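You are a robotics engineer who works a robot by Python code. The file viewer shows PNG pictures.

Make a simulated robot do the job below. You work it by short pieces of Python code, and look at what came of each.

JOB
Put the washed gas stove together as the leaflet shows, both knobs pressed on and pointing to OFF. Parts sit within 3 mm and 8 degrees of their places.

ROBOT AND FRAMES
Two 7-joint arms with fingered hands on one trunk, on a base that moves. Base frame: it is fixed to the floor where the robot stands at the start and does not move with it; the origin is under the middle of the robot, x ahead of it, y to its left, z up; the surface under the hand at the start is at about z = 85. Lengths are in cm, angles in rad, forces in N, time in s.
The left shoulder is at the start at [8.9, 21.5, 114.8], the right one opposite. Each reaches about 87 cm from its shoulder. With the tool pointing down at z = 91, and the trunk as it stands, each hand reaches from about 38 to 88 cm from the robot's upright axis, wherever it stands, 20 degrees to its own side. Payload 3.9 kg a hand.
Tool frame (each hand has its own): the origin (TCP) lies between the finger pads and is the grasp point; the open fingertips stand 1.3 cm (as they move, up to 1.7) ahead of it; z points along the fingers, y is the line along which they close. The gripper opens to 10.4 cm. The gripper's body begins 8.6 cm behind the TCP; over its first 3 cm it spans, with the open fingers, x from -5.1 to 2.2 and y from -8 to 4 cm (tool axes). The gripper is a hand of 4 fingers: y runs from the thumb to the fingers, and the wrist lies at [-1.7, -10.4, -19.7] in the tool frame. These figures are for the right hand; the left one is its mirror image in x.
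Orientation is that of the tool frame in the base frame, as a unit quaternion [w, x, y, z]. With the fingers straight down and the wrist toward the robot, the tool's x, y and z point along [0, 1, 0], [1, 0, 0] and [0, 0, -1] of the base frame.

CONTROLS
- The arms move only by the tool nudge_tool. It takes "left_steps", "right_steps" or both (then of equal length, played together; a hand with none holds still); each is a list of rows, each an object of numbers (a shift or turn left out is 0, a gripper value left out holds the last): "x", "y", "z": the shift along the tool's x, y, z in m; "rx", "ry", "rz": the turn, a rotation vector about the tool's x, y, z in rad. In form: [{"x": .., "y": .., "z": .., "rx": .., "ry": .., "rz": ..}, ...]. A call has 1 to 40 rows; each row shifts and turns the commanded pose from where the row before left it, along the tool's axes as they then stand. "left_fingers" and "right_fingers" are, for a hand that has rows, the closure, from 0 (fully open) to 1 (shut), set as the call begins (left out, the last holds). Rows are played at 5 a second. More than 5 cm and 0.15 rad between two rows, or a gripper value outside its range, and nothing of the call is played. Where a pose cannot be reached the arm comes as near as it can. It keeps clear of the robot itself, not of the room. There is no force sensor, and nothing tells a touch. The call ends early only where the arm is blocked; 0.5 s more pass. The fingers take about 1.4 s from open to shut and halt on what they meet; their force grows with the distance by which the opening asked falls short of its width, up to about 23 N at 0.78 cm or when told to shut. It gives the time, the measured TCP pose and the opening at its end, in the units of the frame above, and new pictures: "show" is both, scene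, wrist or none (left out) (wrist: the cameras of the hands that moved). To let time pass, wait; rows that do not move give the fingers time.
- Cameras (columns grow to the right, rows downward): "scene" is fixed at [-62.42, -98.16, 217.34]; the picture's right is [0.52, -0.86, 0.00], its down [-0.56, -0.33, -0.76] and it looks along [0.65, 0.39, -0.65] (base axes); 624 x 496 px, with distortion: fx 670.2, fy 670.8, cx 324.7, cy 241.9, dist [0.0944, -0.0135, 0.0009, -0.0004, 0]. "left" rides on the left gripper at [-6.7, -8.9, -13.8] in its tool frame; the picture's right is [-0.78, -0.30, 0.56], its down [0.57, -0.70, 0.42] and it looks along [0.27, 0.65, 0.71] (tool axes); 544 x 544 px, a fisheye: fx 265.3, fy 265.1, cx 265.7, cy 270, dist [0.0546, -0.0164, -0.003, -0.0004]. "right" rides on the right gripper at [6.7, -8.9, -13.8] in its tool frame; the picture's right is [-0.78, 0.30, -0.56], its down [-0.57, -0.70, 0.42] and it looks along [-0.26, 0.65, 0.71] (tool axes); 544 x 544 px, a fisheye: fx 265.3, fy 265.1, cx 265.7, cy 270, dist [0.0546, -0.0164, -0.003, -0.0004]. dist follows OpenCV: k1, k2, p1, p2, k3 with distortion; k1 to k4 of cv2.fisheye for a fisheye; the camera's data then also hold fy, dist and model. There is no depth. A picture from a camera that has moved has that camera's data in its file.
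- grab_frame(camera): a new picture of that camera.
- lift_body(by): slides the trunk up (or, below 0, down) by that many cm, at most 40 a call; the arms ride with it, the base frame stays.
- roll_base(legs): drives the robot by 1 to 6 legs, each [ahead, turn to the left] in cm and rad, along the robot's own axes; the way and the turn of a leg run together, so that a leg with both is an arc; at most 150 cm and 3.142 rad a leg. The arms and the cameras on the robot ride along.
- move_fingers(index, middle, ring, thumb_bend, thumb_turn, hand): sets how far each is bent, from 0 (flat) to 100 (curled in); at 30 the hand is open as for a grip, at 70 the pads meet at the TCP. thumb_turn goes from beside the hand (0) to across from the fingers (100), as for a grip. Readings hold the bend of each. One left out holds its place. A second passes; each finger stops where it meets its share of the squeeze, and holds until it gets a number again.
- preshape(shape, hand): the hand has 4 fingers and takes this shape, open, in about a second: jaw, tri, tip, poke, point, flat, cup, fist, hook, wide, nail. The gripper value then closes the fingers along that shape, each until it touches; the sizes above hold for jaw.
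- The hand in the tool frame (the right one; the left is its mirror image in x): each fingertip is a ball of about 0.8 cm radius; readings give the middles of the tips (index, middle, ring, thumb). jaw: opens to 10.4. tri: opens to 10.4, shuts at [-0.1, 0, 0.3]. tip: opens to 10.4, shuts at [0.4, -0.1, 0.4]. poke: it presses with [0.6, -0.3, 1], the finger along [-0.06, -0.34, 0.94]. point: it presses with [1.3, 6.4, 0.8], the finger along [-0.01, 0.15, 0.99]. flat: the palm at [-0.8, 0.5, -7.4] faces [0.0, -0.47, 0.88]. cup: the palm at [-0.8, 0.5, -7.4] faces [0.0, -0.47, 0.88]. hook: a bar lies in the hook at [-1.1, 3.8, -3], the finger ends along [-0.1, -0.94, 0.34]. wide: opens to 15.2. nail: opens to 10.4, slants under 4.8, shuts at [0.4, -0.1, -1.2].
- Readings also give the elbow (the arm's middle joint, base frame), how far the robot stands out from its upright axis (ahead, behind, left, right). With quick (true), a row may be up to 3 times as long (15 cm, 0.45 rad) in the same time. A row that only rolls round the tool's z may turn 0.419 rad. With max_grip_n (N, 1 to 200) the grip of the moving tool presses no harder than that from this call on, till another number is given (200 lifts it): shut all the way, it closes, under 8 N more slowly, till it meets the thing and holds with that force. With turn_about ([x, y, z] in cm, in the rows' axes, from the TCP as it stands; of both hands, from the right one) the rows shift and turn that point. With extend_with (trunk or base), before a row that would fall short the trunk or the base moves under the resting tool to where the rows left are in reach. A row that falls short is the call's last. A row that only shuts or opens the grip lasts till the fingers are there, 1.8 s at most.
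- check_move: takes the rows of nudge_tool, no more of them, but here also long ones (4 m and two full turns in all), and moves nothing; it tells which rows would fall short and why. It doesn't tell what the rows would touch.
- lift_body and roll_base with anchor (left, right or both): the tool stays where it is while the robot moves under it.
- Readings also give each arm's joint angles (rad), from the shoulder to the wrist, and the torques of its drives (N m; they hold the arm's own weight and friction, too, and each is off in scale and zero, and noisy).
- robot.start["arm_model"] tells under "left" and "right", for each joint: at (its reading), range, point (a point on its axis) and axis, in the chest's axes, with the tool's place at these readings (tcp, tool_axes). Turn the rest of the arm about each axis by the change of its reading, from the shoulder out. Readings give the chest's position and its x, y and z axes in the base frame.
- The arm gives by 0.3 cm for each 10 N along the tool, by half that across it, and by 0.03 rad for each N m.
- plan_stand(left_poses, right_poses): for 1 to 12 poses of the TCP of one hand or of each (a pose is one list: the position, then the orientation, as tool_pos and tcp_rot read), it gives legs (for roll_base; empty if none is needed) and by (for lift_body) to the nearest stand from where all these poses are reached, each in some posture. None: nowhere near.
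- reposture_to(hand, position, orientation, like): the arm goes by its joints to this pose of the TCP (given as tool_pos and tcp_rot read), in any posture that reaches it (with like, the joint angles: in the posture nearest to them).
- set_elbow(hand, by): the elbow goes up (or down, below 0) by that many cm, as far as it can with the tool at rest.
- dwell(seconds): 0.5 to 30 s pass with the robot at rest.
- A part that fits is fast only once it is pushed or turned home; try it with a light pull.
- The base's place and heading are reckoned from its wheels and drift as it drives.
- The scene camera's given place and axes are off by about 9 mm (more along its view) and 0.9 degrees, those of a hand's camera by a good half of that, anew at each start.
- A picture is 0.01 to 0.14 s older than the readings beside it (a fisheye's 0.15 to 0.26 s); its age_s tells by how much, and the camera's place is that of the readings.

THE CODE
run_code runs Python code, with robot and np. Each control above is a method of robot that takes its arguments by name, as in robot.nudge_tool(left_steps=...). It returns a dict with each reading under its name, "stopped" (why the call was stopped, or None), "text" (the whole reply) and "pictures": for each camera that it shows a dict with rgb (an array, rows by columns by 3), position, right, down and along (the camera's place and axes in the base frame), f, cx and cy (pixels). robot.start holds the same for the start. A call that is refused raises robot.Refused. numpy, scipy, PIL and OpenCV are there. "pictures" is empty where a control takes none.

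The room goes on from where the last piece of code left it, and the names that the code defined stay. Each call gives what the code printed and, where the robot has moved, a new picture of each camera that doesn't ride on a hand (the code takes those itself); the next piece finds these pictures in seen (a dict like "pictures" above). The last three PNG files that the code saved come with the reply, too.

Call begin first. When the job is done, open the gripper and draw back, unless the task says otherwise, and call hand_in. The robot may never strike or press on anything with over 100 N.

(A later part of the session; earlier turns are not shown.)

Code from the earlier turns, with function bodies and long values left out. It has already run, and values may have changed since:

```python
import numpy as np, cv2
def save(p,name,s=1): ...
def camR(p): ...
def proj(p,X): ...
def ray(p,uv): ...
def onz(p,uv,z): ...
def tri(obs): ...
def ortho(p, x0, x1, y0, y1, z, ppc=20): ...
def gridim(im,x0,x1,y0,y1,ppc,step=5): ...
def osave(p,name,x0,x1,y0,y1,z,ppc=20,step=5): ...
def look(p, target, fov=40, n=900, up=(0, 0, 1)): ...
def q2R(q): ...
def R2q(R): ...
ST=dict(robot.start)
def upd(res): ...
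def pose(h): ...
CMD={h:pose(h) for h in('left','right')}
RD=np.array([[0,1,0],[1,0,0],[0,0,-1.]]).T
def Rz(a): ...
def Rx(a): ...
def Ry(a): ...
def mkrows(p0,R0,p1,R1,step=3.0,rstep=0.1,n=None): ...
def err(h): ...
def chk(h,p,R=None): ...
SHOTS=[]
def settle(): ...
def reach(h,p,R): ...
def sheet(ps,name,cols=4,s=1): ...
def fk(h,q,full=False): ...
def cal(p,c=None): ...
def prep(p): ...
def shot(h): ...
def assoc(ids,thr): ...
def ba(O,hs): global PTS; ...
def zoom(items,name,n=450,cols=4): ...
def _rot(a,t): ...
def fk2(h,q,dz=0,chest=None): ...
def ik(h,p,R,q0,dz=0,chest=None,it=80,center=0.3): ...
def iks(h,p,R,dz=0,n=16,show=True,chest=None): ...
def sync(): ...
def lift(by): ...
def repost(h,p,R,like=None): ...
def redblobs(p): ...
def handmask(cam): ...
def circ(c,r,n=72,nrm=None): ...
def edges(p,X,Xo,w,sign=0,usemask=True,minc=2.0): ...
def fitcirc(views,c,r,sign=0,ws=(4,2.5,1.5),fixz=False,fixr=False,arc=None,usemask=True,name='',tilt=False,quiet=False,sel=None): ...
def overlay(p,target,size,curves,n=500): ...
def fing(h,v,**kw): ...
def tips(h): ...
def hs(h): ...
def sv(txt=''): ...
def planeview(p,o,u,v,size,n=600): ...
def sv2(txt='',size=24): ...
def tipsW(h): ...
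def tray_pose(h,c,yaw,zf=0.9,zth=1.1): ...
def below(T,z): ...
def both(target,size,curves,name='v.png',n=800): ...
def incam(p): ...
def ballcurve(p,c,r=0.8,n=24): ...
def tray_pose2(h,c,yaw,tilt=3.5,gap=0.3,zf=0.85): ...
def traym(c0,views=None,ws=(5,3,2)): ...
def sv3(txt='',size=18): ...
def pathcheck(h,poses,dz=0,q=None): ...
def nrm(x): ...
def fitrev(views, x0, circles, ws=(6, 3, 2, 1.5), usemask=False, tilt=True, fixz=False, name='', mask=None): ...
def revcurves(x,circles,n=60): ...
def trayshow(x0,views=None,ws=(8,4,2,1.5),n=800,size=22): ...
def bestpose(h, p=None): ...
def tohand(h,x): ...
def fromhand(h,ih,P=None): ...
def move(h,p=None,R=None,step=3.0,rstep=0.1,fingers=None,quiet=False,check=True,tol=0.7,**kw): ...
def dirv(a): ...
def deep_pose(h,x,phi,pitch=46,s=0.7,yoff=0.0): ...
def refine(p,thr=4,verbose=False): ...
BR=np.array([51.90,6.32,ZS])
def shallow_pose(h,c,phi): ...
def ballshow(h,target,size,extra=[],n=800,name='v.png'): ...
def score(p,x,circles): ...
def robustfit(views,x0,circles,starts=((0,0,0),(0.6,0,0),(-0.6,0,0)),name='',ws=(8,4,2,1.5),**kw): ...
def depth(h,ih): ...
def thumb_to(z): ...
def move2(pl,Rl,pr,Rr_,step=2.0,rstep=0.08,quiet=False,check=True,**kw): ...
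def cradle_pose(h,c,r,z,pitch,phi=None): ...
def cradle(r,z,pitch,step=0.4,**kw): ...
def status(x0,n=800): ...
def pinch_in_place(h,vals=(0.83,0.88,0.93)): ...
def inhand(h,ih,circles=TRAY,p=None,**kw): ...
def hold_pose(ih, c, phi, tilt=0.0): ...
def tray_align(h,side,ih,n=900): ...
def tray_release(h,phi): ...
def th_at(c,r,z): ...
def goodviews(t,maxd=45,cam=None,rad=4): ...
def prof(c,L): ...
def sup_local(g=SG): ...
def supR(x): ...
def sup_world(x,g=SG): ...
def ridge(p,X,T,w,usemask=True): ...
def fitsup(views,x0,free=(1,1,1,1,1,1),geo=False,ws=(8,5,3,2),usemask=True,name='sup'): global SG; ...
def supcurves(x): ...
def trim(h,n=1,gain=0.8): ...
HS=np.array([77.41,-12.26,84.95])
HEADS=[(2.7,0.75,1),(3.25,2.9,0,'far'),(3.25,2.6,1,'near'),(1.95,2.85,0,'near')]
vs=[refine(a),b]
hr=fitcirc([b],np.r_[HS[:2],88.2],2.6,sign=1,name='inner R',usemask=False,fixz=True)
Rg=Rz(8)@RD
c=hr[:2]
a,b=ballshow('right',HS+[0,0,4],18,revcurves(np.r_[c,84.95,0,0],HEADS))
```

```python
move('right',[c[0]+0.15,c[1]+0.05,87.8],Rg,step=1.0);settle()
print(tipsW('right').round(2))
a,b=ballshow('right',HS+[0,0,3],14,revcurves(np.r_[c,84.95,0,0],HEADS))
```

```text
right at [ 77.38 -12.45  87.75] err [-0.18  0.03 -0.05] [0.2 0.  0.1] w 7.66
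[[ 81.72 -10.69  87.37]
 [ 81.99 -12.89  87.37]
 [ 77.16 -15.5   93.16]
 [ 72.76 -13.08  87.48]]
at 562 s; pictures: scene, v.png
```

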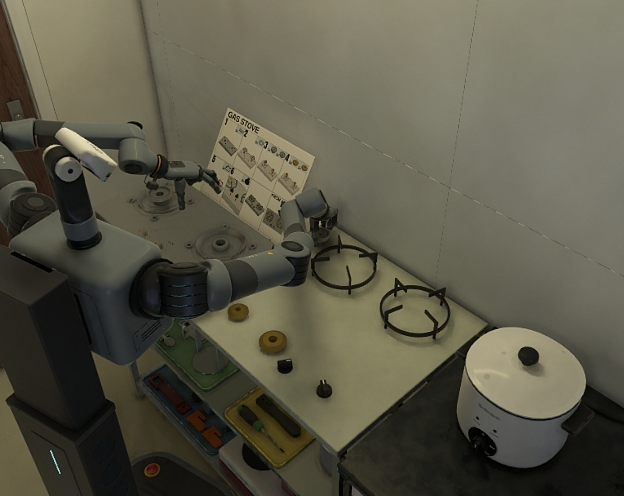

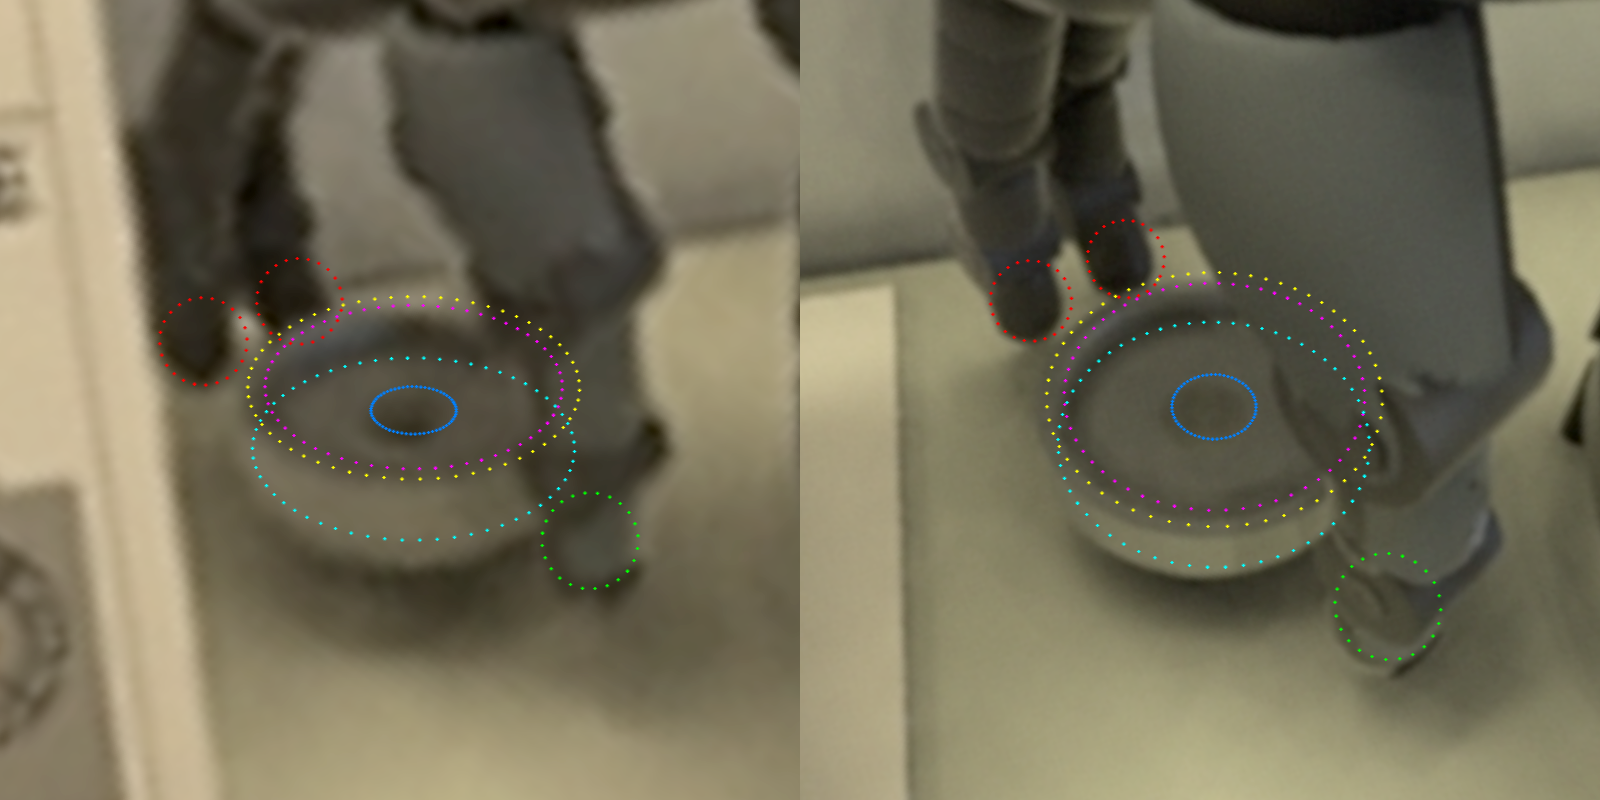

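```python
move('right',CMD['right'][0]+[0,0.08,-0.05],Rg,quiet=True)
fing('right',1.0,max_grip_n=14);settle();hs('right')
move('right',CMD['right'][0]+[0,0,3],Rg,step=0.8);settle();hs('right')
HEADS=[(2.58,0.77,1),(3.15,2.95,0,'far'),(3.15,2.7,1,'near'),(1.55,2.87,0,'near')]
x0=np.r_[c[0],c[1]+0.1,87.95,0,0]
a,b=both(x0[:3]+[0,0,2],14,revcurves(x0,HEADS))
x=robustfit([a,b],x0,HEADS,name='small head')
```

```text
right tri w 4.81 bend [52.0, 53.0, 100.0, 50.0, 100.0] [[1.03, 3.14, 0.37], [-1.13, 2.99, 0.44], [-2.99, -0.55, -6.33], [-0.04, -3.58, 0.34]]
right at [ 77.42 -12.3   90.72] err [-0.14  0.1  -0.03] [0.2 0.  0.1] w 4.81
right tri w 4.81 bend [52.0, 53.0, 100.0, 50.0, 100.0] [[1.03, 3.14, 0.37], [-1.13, 2.99, 0.44], [-3.01, -0.37, -6.46], [-0.04, -3.58, 0.34]]
small head c [ 77.24 -12.43  88.1 ] tilt [1.2 5. ] score 0.40
at 567 s; pictures: scene, v.png
```

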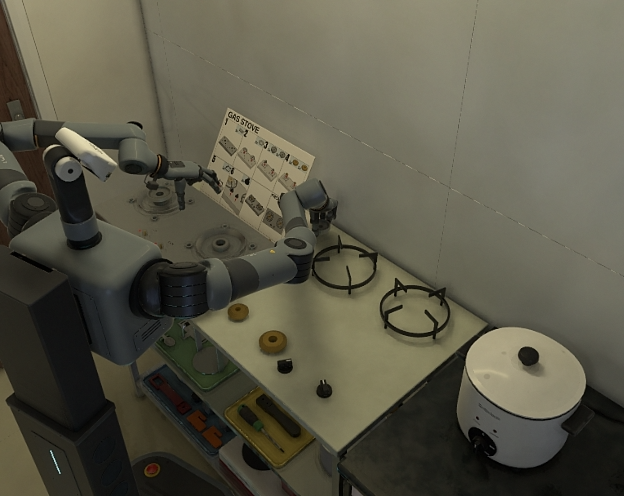

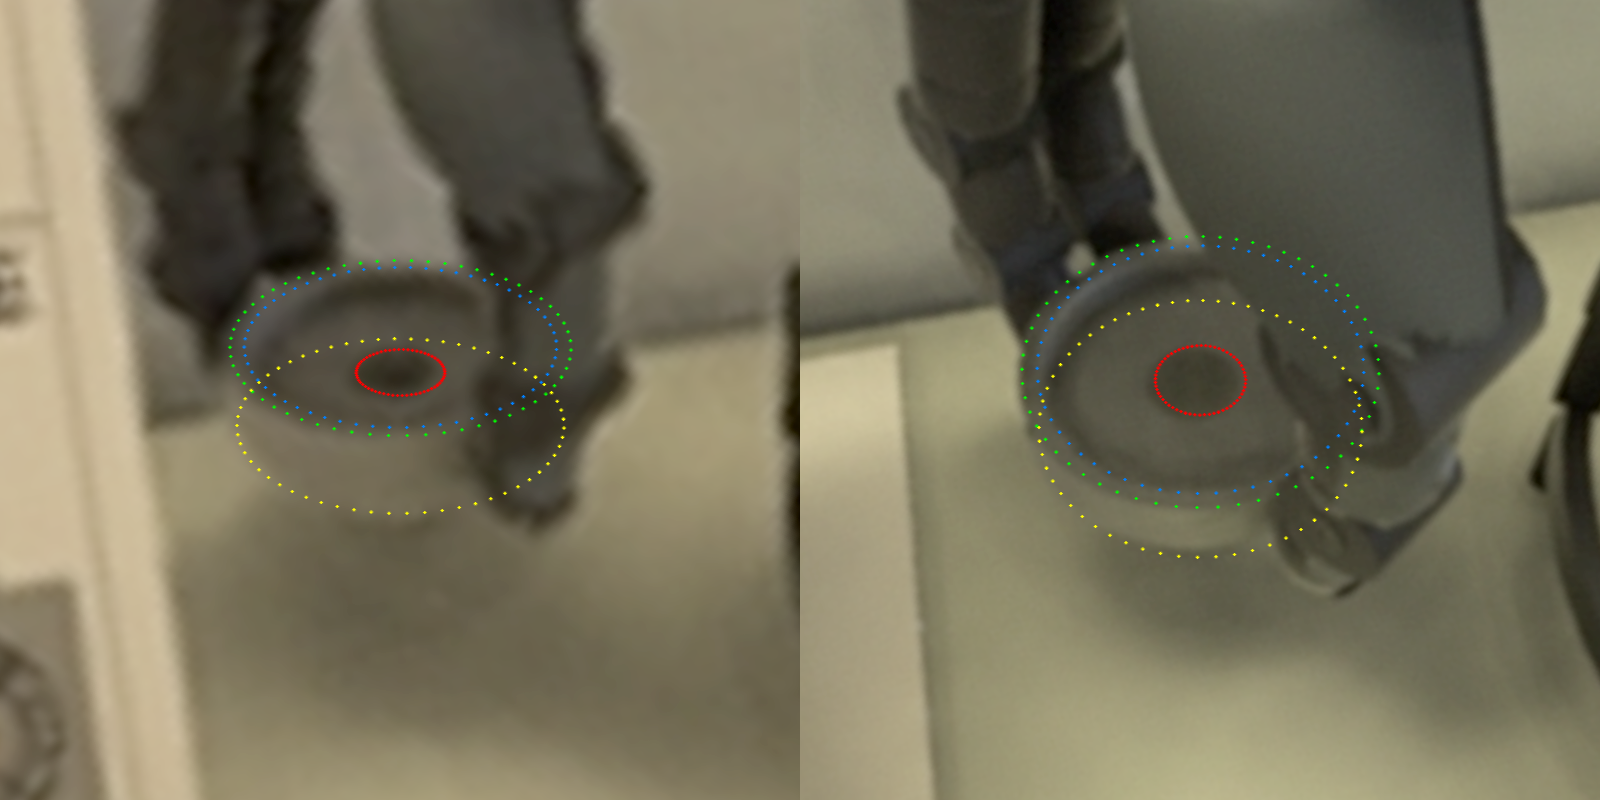

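```python
IHs=tohand('right',x)
move('right',[72,-13,98],Rg,step=2)
move('right',[64,-12,102],Rg,step=2)
move('left',[55,27,102],Rz(-30)@RD@Rx(-22))
move('right',[BR[0]+0.1,BR[1],99.0],Rz(8)@RD,step=2);settle();hs('right')
x0=fromhand('right',(IHs[0],np.array([0,0,-1.])))
a,b=both(BR+[0,0,4],14,revcurves(x0,HEADS)+[circ(BR+[0,0,1.6],1.41),circ(x0[:3],1.1)])
x=robustfit([refine(a),refine(b)],x0,HEADS,name='small head')
```

```text
right at [ 71.76 -12.86  97.98] err [-0.24  0.14 -0.02] [-0.2 -0.   0.1] w 4.8
right at [ 63.79 -12.07 101.94] err [-0.21 -0.07 -0.06] [-0.1 -0.1  0. ] w 4.76
Traceback (most recent call last):
  File "code105", line 4, in <module>
    move('left',[55,27,102],Rz(-30)@RD@Rx(-22))
    ~~~~^^^^^^^^^^^^^^^^^^^^^^^^^^^^^^^^^^^^^^^
  File "code43", line 9, in move
    if not ok: raise RuntimeError('unreachable: '+t)
               ^^^^^^^^^^^^^^^^^^^^^^^^^^^^^^^^^^^^^
RuntimeError: unreachable: left hand would fall short: row 3, 4 (row 3: joint 7 at its end (1 is at the shoulder); short by 3.2 cm and 0.017 rad; another posture of the arm reaches the last pose; with extend_with the robot looks for a place from which the rows are in reach)
left fingertips at the last pose, as now bent (base frame): [[58.7, 23.5, 103.6], [59.9, 25.5, 103.6], [54.2, 31.0, 106.7], [50.6, 29.6, 99.6]]
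at 570 s; pictures: scene
```

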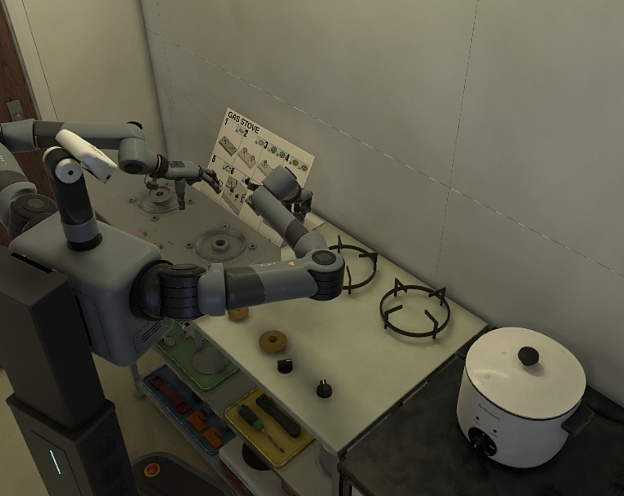

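```python
move('left',[57,25,102],Rz(-12)@RD@Rx(-22))
move('right',[BR[0]+0.1,BR[1],99.0],Rz(8)@RD,step=2);settle();hs('right')
x0=fromhand('right',(IHs[0],np.array([0,0,-1.])))
a,b=both(BR+[0,0,4],14,revcurves(x0,HEADS)+[circ(BR+[0,0,1.6],1.41),circ(x0[:3],1.1)])
x=robustfit([refine(a),refine(b)],x0,HEADS,name='small head')
```

```text
left at [ 56.95  25.08 101.98] err [-0.05  0.08 -0.02] [-0.   0.1 -0.2] w 9.12
right at [51.69  6.28 99.15] err [-0.31 -0.04  0.15] [-0.1  0.1  0.1] w 4.75
right tri w 4.75 bend [52.0, 53.0, 100.0, 50.0, 100.0] [[1.03, 3.14, 0.37], [-1.13, 2.99, 0.44], [-3.01, -0.37, -6.46], [-0.03, -3.62, 0.28]]
small head c [51.55  6.29 96.37] tilt [1.7 2.7] score 0.34
at 575 s; pictures: scene, v.png
```

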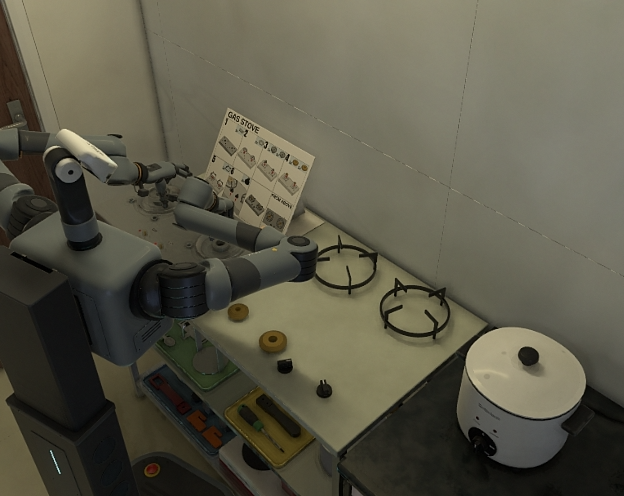

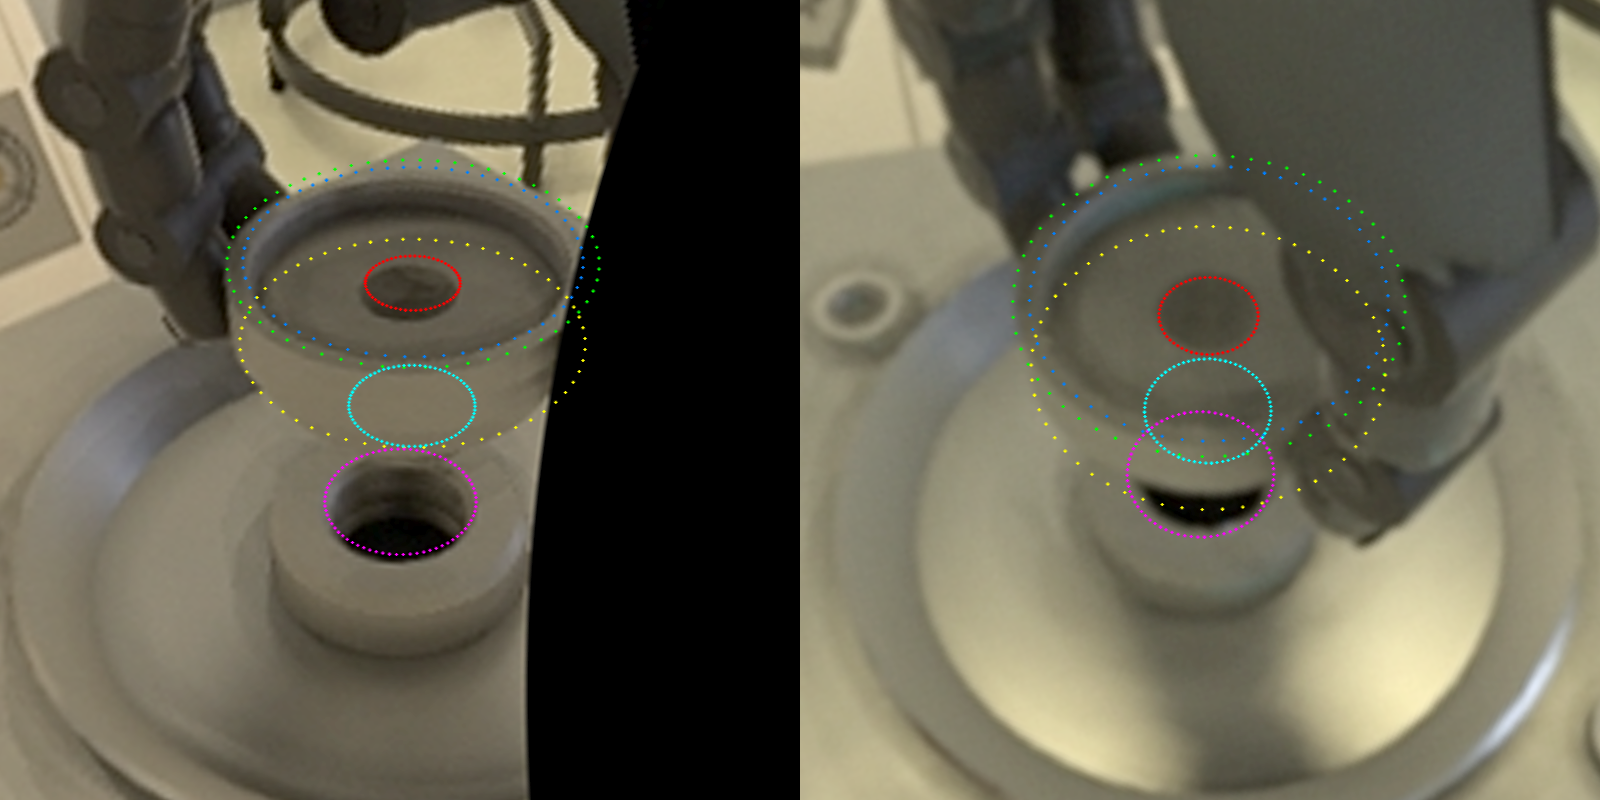

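```python
for p,R in [([53,21,103],Rz(-22)@RD@Rx(-24)),([53,21,103],Rz(-18)@RD@Rx(-24)),([53,22,103],Rz(-12)@RD@Rx(-24))]:
    ok,t=reach('left',p,R);print(ok)
    if ok: move('left',p,R);break
settle()
a=shot('left');b=shot('right');vs=[refine(a),refine(b)]
h1=fitcirc(vs,x[:3]+[0,0,2.58],0.77,sign=1,name='hole',usemask=False)
h2=fitcirc(vs,x[:3]+[0,0,3.1],2.65,sign=1,name='inner',usemask=False,tilt=True,ws=(3,2,1.5))
h3=fitcirc(vs,BR+[0,0,1.6],1.41,sign=1,name='bore',usemask=False,arc='near',fixr=True,fixz=True)
h3=fitcirc(vs[:1],BR+[0,0,1.6],1.41,sign=1,name='bore L',usemask=False,fixr=True,fixz=True)
cs=[circ(h1[:3],h1[3]),circ(h2[:3],h2[3],nrm=(h2[4],h2[5],1)),circ(h3[:3],1.41)]
sheet([overlay(p,BR+[0,0,5],10,cs,800) for p in vs],'v.png',2)
```

```text
True
left at [ 52.92  21.   102.89] err [-0.08  0.   -0.11] [-0.1 -0.   0.1] w 9.12
hole c [51.58  6.4  98.98] r 0.77  n [72, 70] med 0.21
inner c [51.65  6.21 99.43] r 2.61 ('tilt', array([2.2, 5.9])) n [56, 45] med 0.40
bore c [51.87  6.32 93.95] r 1.41  n [35, 30] med 0.15
bore L c [51.88  6.34 93.95] r 1.41  n [62] med 0.13
at 577 s; pictures: scene, v.png
```

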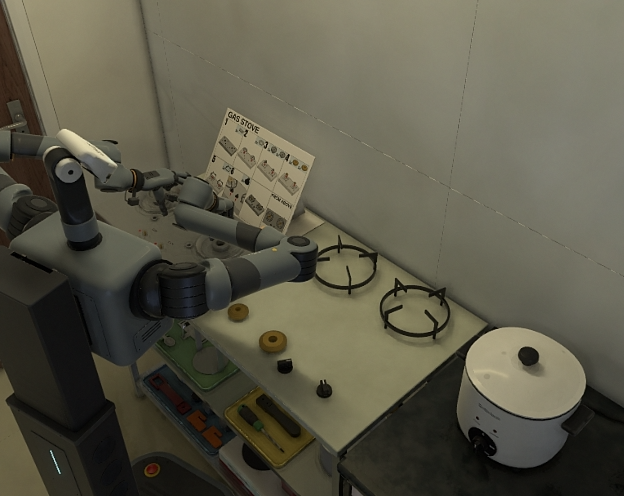

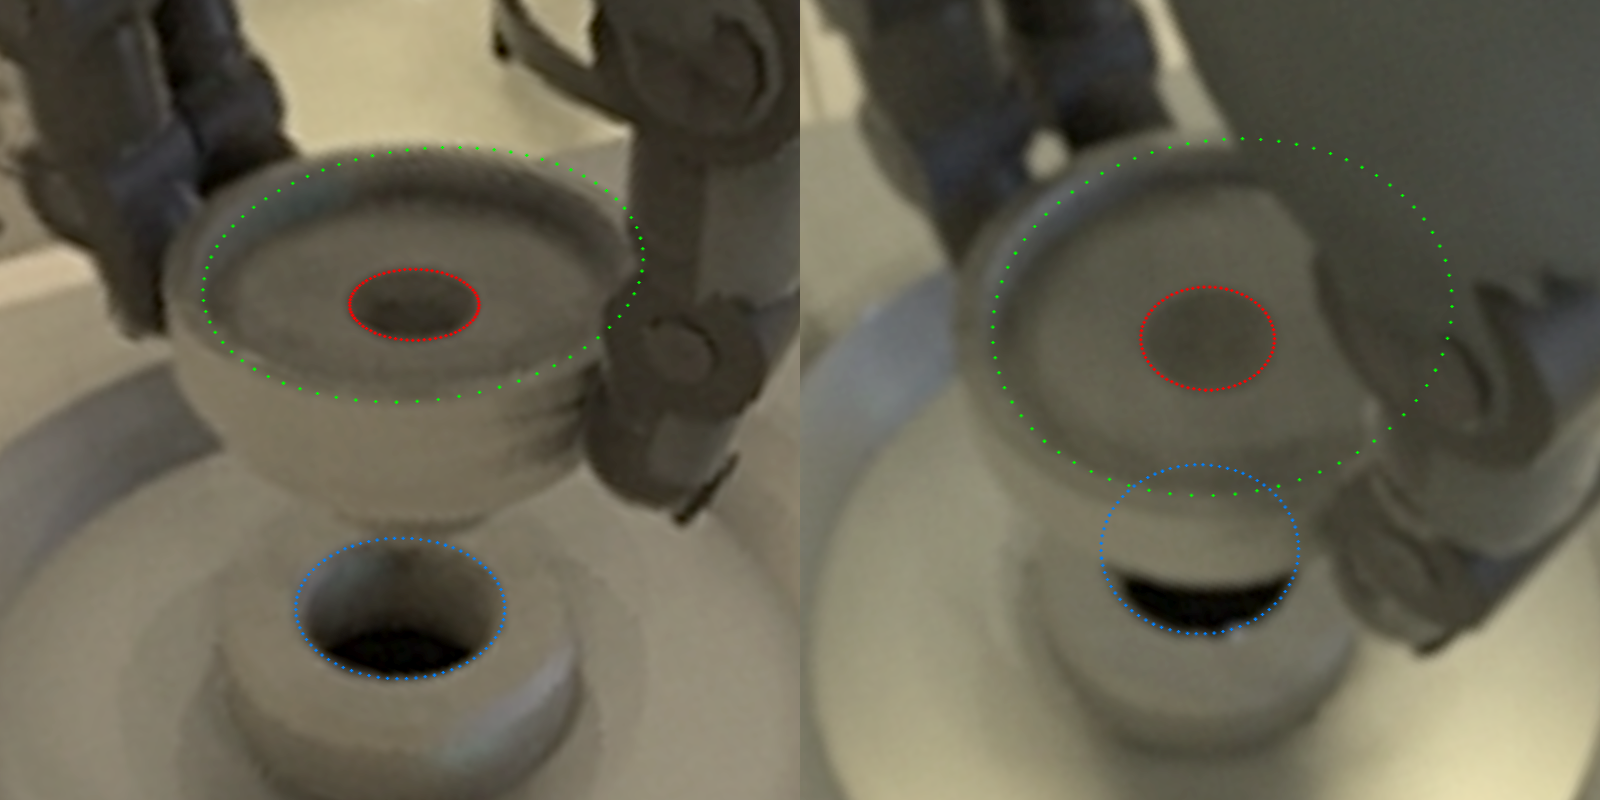

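```python
p=CMD['right'][0]+[0.30,-0.07,-1.9]
move('right',p,step=0.7);settle()
a=shot('left');b=shot('right');vs=[refine(a),refine(b)]
h1=fitcirc(vs,[51.9,6.33,97.1],0.77,sign=1,name='hole',usemask=False)
x0=np.r_[h1[:3]-[0,0,2.75],0,0]
HEADS=[(2.75,0.77,1),(3.3,2.85,0,'far'),(3.3,2.53,1,'near'),(2.05,2.8,0,'near')]
sheet([overlay(p,BR+[0,0,3],10,revcurves(x0,HEADS)+[circ(BR+[0,0,1.6],1.41),circ(x0[:3],1.15)],800) for p in vs],'v.png',2)
```

```text
right at [52.07  6.2  97.17] err [-0.23 -0.05  0.07] [-0.1  0.1  0.1] w 4.72
hole c [51.93  6.33 97.08] r 0.78  n [72, 72] med 0.10
at 578 s; pictures: scene, v.png
```

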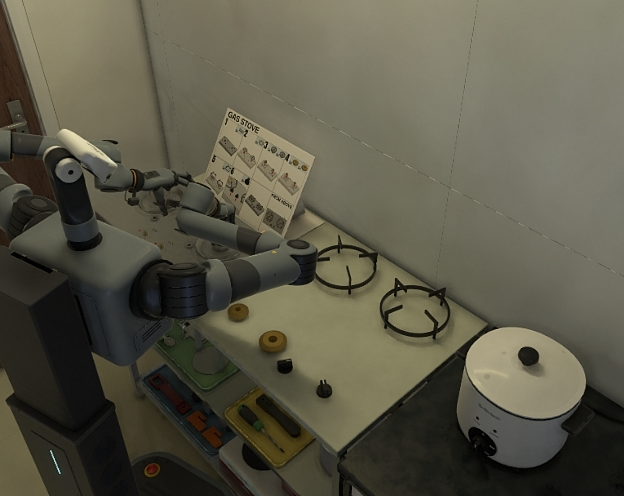

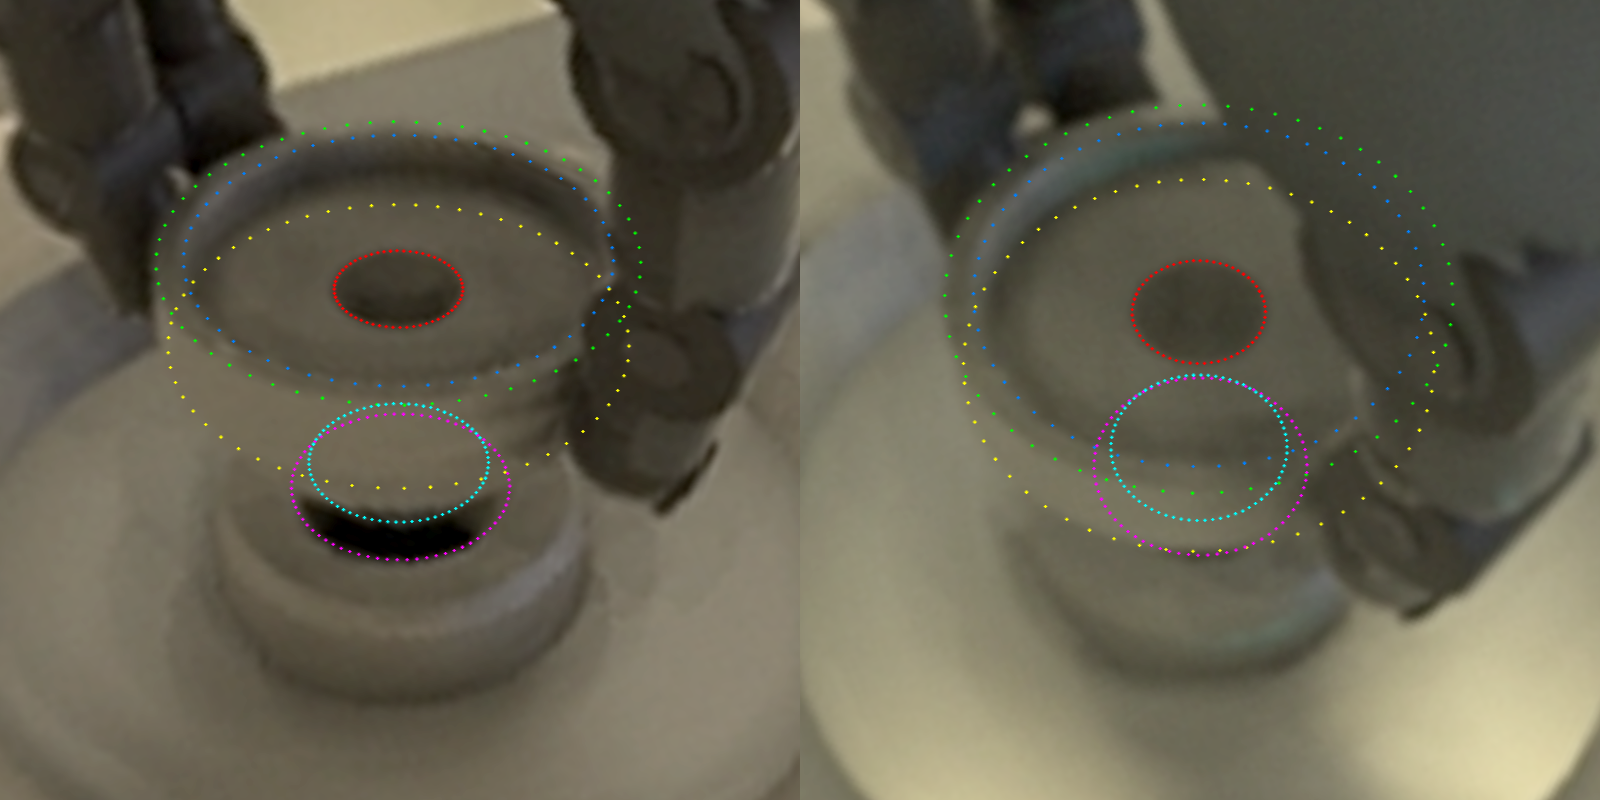

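```python
p,R=CMD['right']
hz=97.08
for dz in [0.7,1.3,1.7,1.95,2.15]:
    move('right',p-[0.02,0,dz],R,step=0.4,quiet=True);settle()
    vs=[refine(shot('left')),refine(shot('right'))]
    h1=fitcirc(vs,[51.9,6.33,max(97.08-dz,95.2)],0.77,sign=1,name='hole',usemask=False)
    e,er=err('right');print(dz,e.round(2),er.round(1),ST['right_gripper_width'],np.round(ST['right_joint torques'],1))
    if h1[2]>97.08-dz+0.15: break
x0=np.r_[h1[:3]-[0,0,2.75],0,0]
sheet([overlay(p,BR+[0,0,3],10,revcurves(x0,HEADS),800) for p in vs],'v.png',2)
```

```text
hole c [51.95  6.25 96.32] r 0.78  n [72, 72] med 0.11
0.7 [-0.15 -0.06 -0.05] [-0.1  0.1  0.1] 4.72 [11.1  2.7  6.7  2.2 -2.1  0.1  0.1]
hole c [51.93  6.37 95.74] r 0.77  n [72, 72] med 0.08
1.3 [ 0.   -0.08 -0.11] [-0.1  0.1  0.1] 4.72 [11.2  3.1  6.6  2.4 -2.   0.1  0.1]
hole c [51.98  6.3  95.32] r 0.78  n [72, 72] med 0.13
1.7 [-0.17  0.06  0.09] [-0.1  0.1  0.1] 4.74 [11.2  2.5  6.4  2.  -1.9  0.   0.1]
hole c [52.03  6.23 95.22] r 0.78  n [72, 72] med 0.09
1.95 [-0.21 -0.09  0.23] [-0.1 -0.1  0.1] 4.78 [ 9.8  2.7  5.5  2.2 -1.   0.1  0.1]
hole c [52.    6.26 95.26] r 0.78  n [72, 72] med 0.11
2.15 [-0.2  -0.08  0.4 ] [-0.1 -0.1  0.1] 4.78 [ 8.9  2.1  4.4  1.8 -0.6  0.2  0.1]
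at 584 s; pictures: scene, v.png
```

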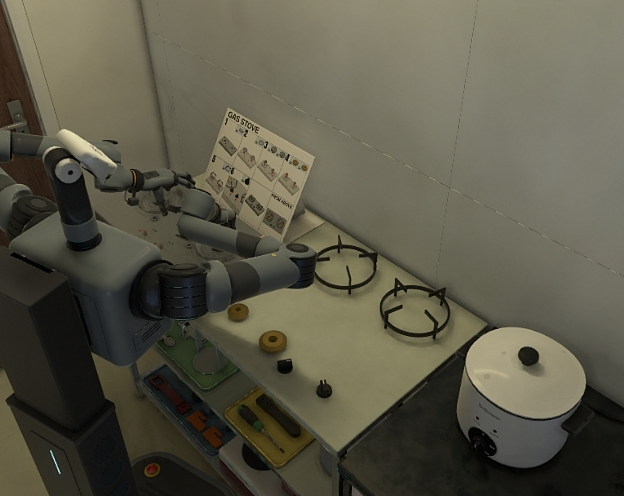

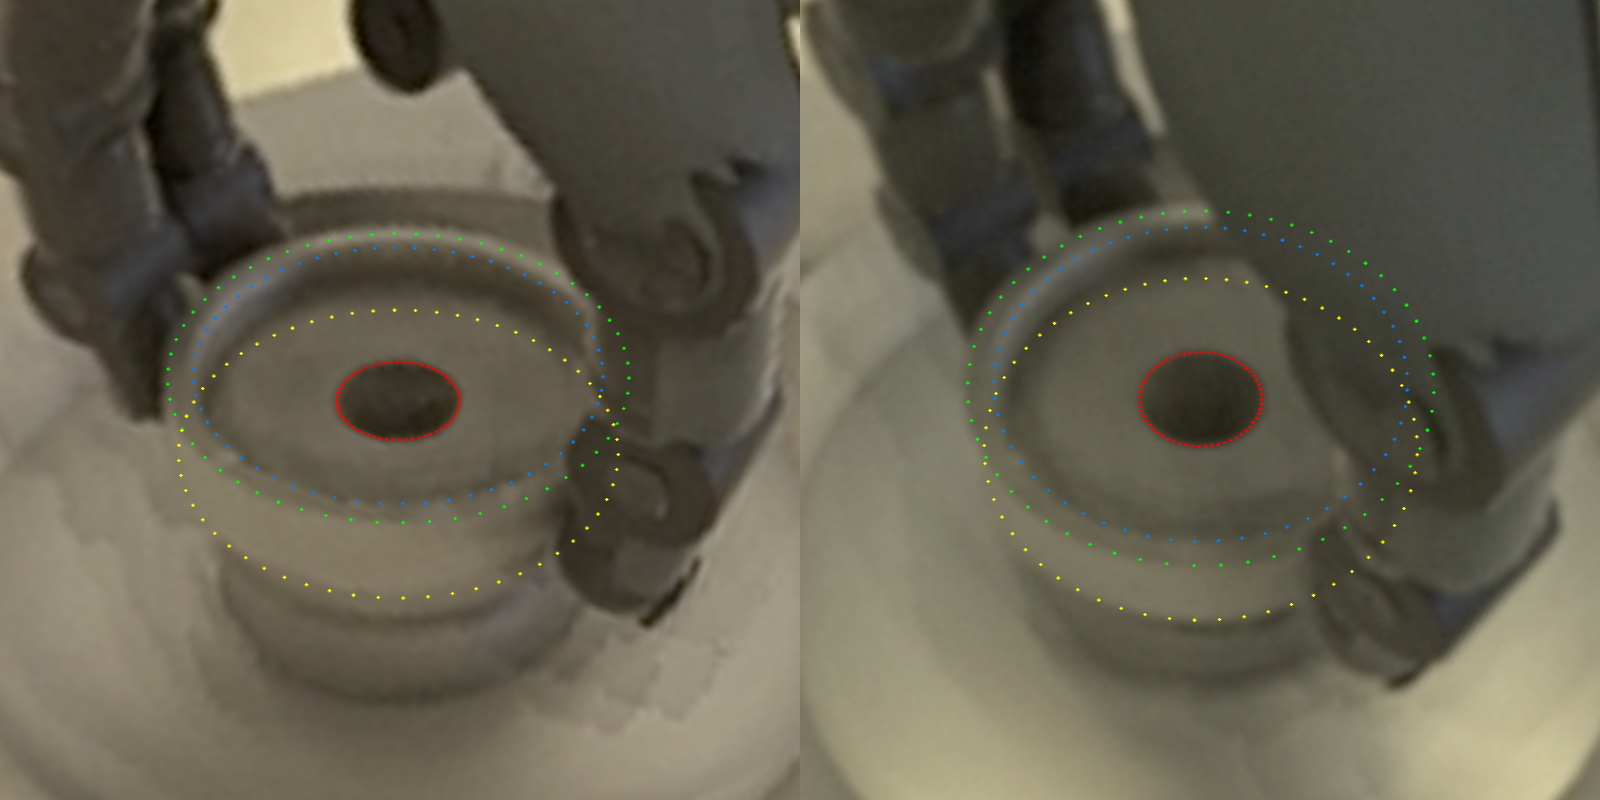

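```python
p,R=CMD['right']
move('right',p+[-0.08,0.04,0.3],R,quiet=True)
fing('right',0.25);settle();hs('right')
move('right',p+[0,0,6.5],R,step=1.5);settle()
vs=[refine(shot('left')),refine(shot('right'))]
h1=fitcirc(vs,[51.9,6.33,95.25],0.77,sign=1,name='hole',usemask=False)
x0=np.r_[h1[:3]-[0,0,2.75],0,0]
x=robustfit(vs,x0,HEADS[:3],name='small head')
sheet([overlay(p,BR+[0,0,3],10,revcurves(x0,HEADS),800) for p in vs],'v.png',2)
print(goodviews(np.array([34,-24,86.])),goodviews(np.array([37.6,-9.5,86.])))
```

```text
right tri w 7.89 bend [40.0, 40.0, 95.0, 39.0, 99.0] [[1.1, 4.59, 0.42], [-1.08, 4.73, 0.39], [-3.0, -0.68, -5.42], [0.01, -4.84, 0.29]]
right at [ 52.03   6.2  101.52] err [-0.25 -0.05  0.07] [-0.1  0.1  0.1] w 7.89
hole c [51.85  6.33 95.31] r 0.77  n [72, 72] med 0.11
small head c [51.87  6.31 92.59] tilt [-0.8  0.6] score 0.62
[(15, 'l', 31, 75), (16, 'l', 32, 84), (17, 'r', 38, 81), (26, 'r', 41, 49), (27, 'r', 36, 69), (39, 'l', 41, 55), (80, 'r', 27, 41), (107, 'r', 31, 35), (112, 'r', 28, 47), (123, 'r', 32, 41), (125, 'r', 29, 37), (153, 'r', 23, 38), (172, 'r', 32, 44), (173, 'r', 29, 35)] [(13, 'l', 32, 80), (15, 'l', 31, 75), (17, 'r', 38, 76), (19, 'r', 37, 65), (20, 'r', 42, 48), (22, 'r', 44, 57), (28, 'l', 39, 58), (39, 'l', 35, 76), (104, 'l', 25, 67), (124, 'l', 26, 44), (135, 'r', 39, 29), (150, 'r', 29, 51), (168, 'l', 43, 42), (172, 'r', 44, 30)]
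at 589 s; pictures: scene, v.png
```

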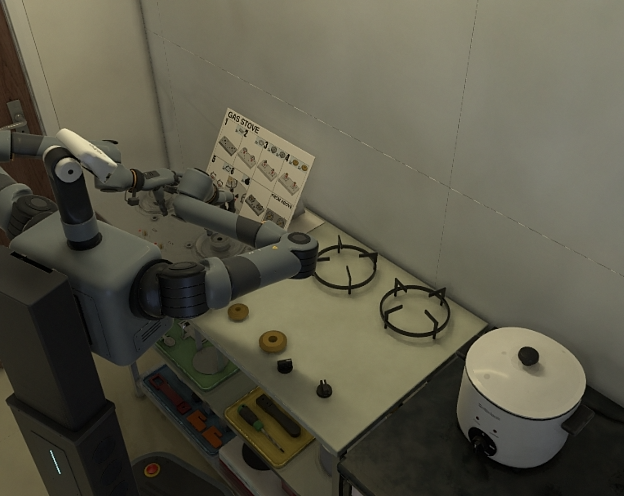

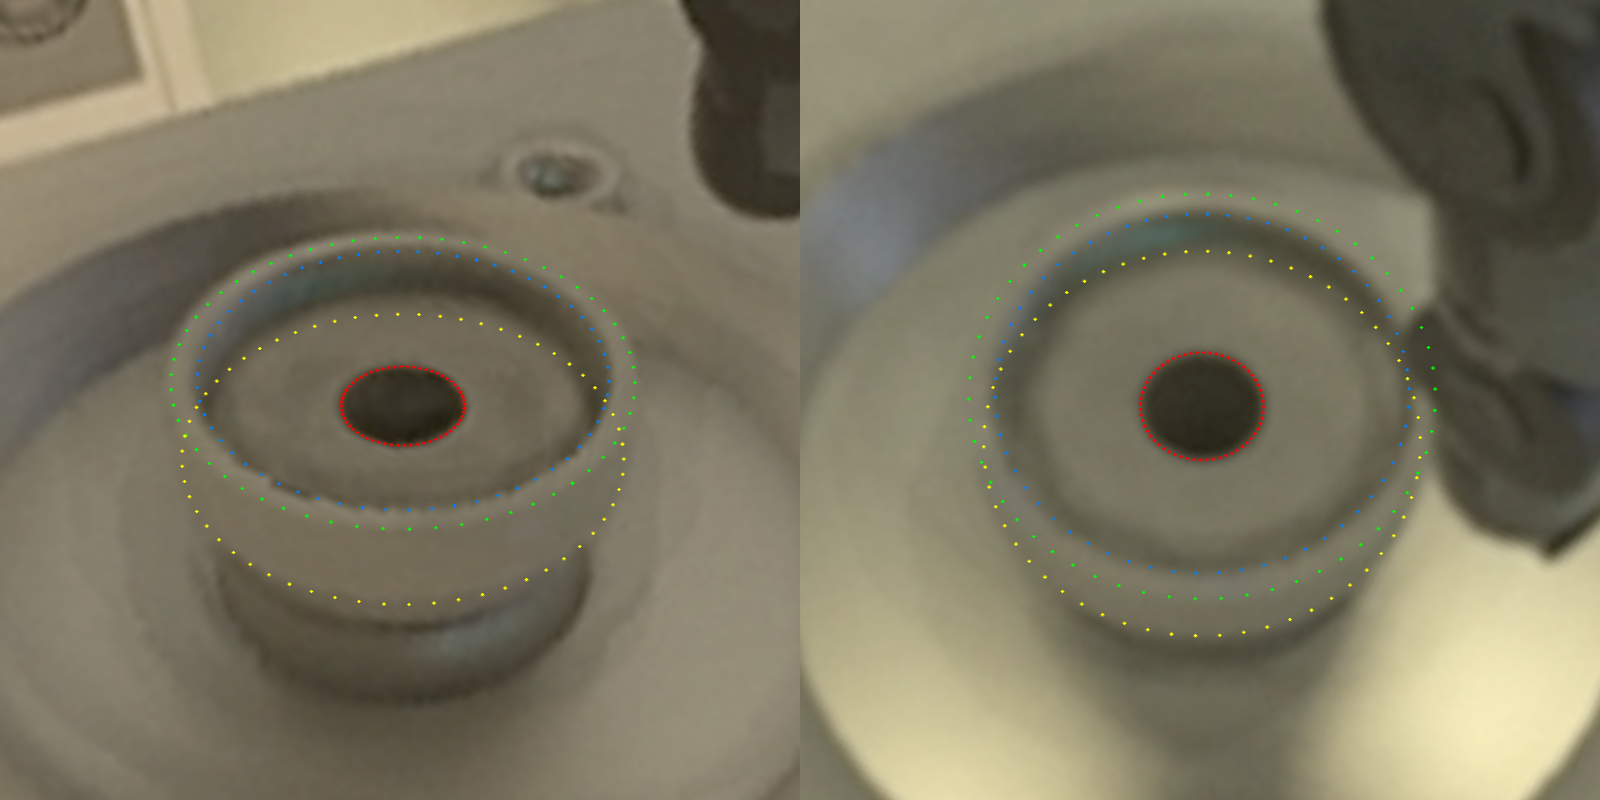

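```python
CL=np.array([34,-24,86.]);CS=np.array([37.6,-9.5,86.])
zoom([(i,CL,11) for i in (15,16,39,80,107,153,125,173)]+[(i,CS,11) for i in (13,104,124,135,150,168,172,39)],'v.png',400,4)
```

```text
at 589 s; pictures: v.png
```

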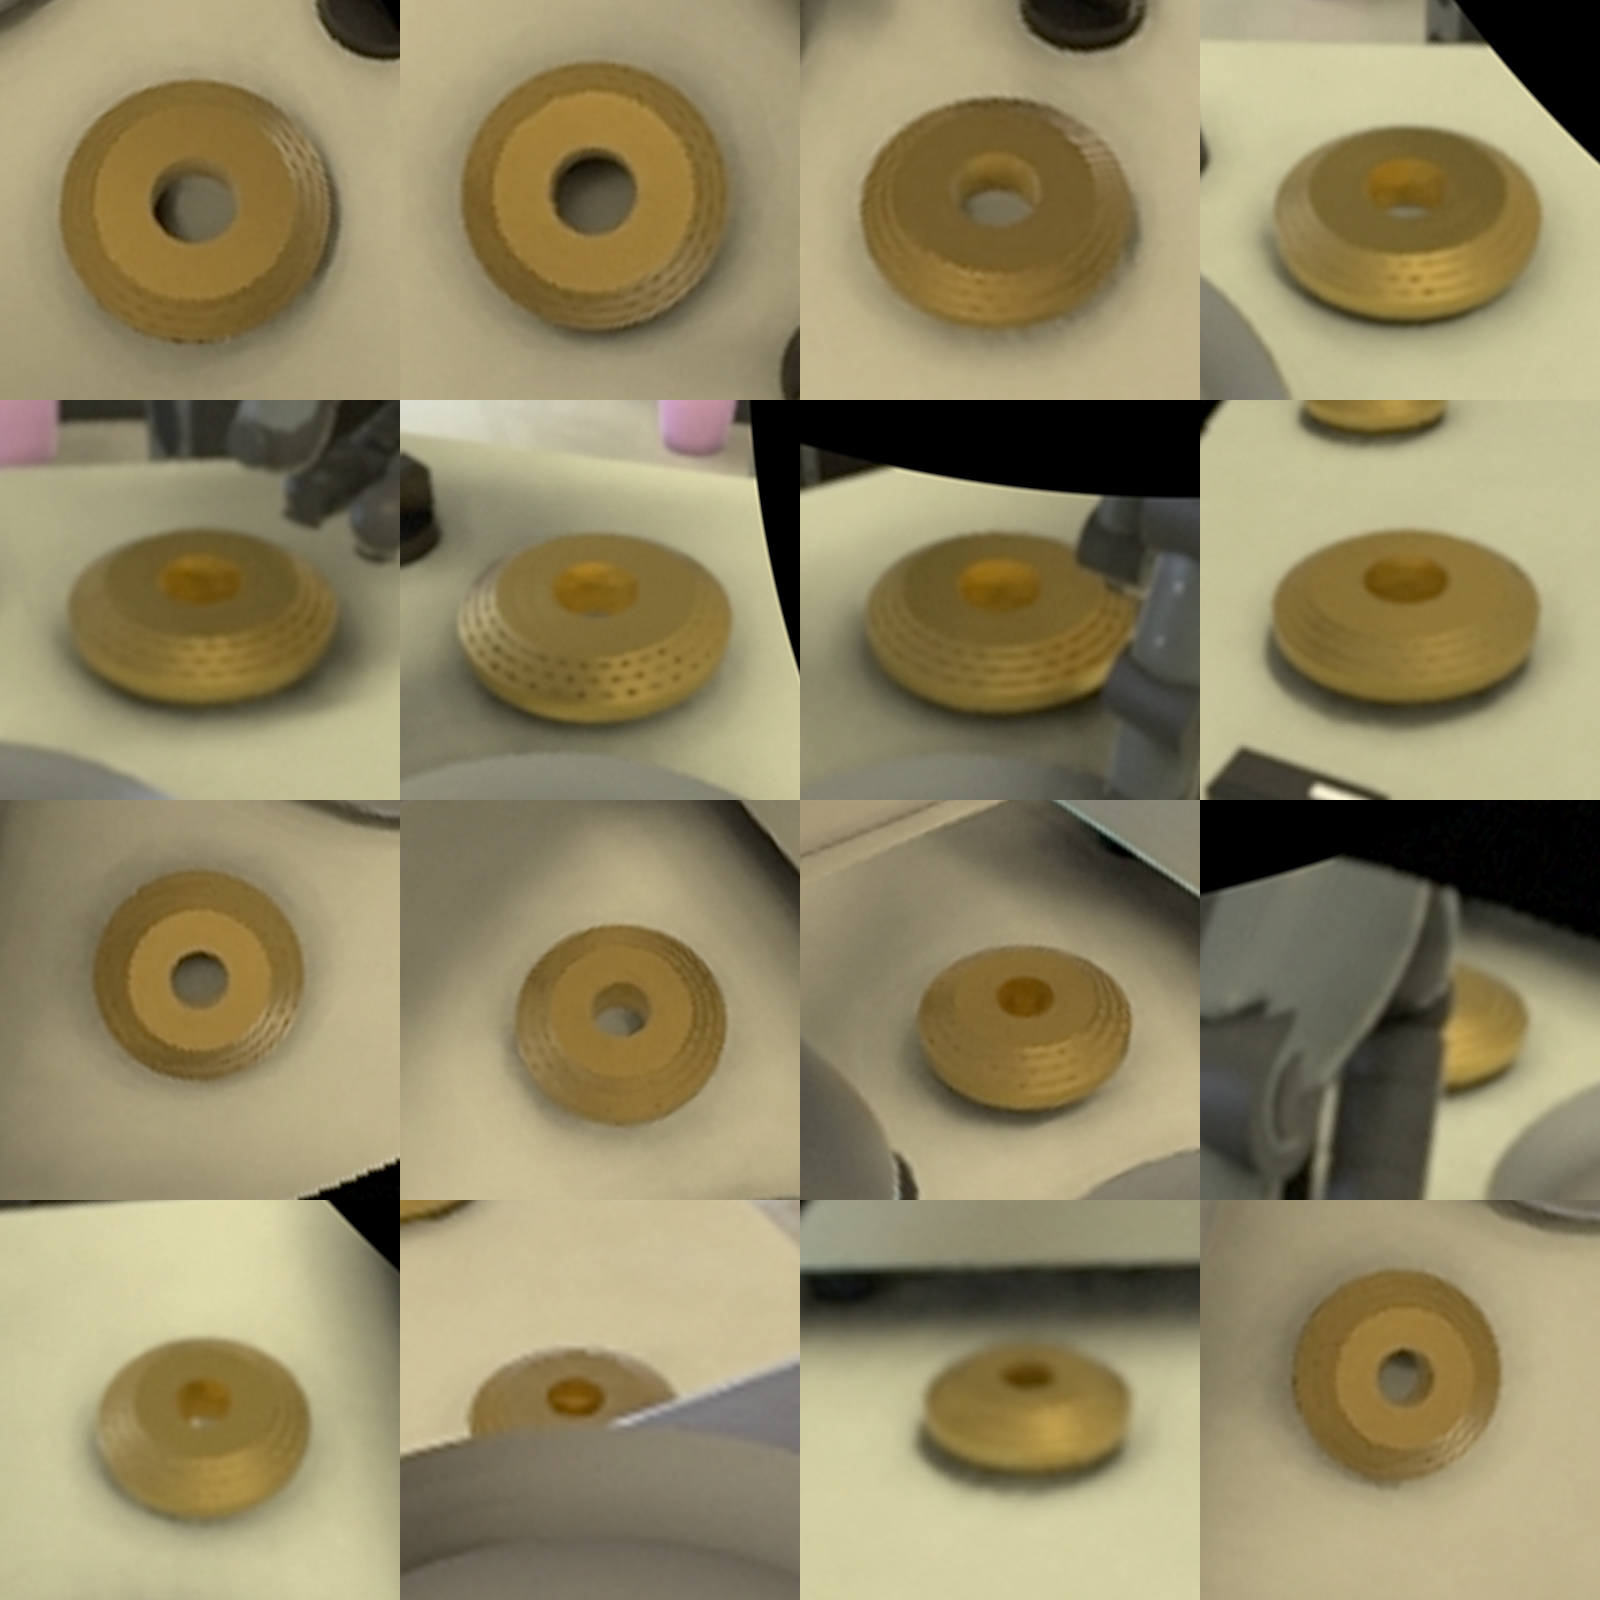

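```python
def Vs(ids): return [cal(SHOTS[i]) for i in ids]
L=Vs([15,16,39,80,107,153,173,112]);S=Vs([13,104,124,150,39,15])
c1=fitcirc(L,[34.1,-24,86.8],1.15,sign=0,name='L hole',ws=(6,4,2,1.5))
c2=fitcirc(L,c1[:3],2.75,sign=0,name='L top',ws=(3,2,1.5))
c3=fitcirc(L[:3],c1[:3]-[0,0,1],3.65,sign=0,name='L outer',ws=(3,2,1.5))
c4=fitcirc(L[2:],c1[:3]-[0,0,1.4],3.65,sign=0,name='L low',ws=(3,2,1.5),arc='near')
d1=fitcirc(S,[37.7,-9.7,86.8],0.78,sign=0,name='S hole',ws=(8,6,4,2,1.5))
d2=fitcirc(S,d1[:3],1.9,sign=0,name='S top',ws=(3,2,1.5))
d3=fitcirc([S[i] for i in (0,1,4,5)],d1[:3]-[0,0,1],2.85,sign=0,name='S outer',ws=(3,2,1.5))
d4=fitcirc([S[i] for i in (1,2,3)],d1[:3]-[0,0,1.4],2.85,sign=0,name='S low',ws=(3,2,1.5),arc='near')
sheet([overlay(p,c1[:3]-[0,0,1],10,[circ(c[:3],c[3],36) for c in (c1,c2,c3,c4)],530) for p in (L[3],L[5],L[6])]+[overlay(p,d1[:3]-[0,0,1],9,[circ(c[:3],c[3],36) for c in (d1,d2,d3,d4)],530) for p in (S[1],S[2],cal(SHOTS[172]))],'v.png',3)
```

```text
L hole c [ 34.16 -23.88  86.61] r 1.17  n [66, 72, 69, 50, 40, 31, 72, 52] med 0.41
L top c [ 34.14 -23.86  86.64] r 2.72  n [71, 72, 65, 66, 51, 35, 51, 50] med 0.45
L outer c [ 34.16 -23.81  86.13] r 3.69  n [68, 72, 58] med 0.28
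L low c [ 34.17 -23.97  85.44] r 3.69  n [29, 27, 20, 24, 36, 38] med 0.34
S hole c [38.3  -9.47 86.54] r 0.79  n [72, 72, 68, 32, 72, 72] med 0.42
S top c [38.26 -9.47 86.72] r 1.91  n [72, 48, 39, 41, 72, 72] med 0.32
S outer c [38.27 -9.44 85.99] r 2.91  n [69, 51, 65, 72] med 0.24
S low c [38.31 -9.43 85.37] r 2.96  n [37, 33, 15] med 0.24
at 589 s; pictures: v.png
```

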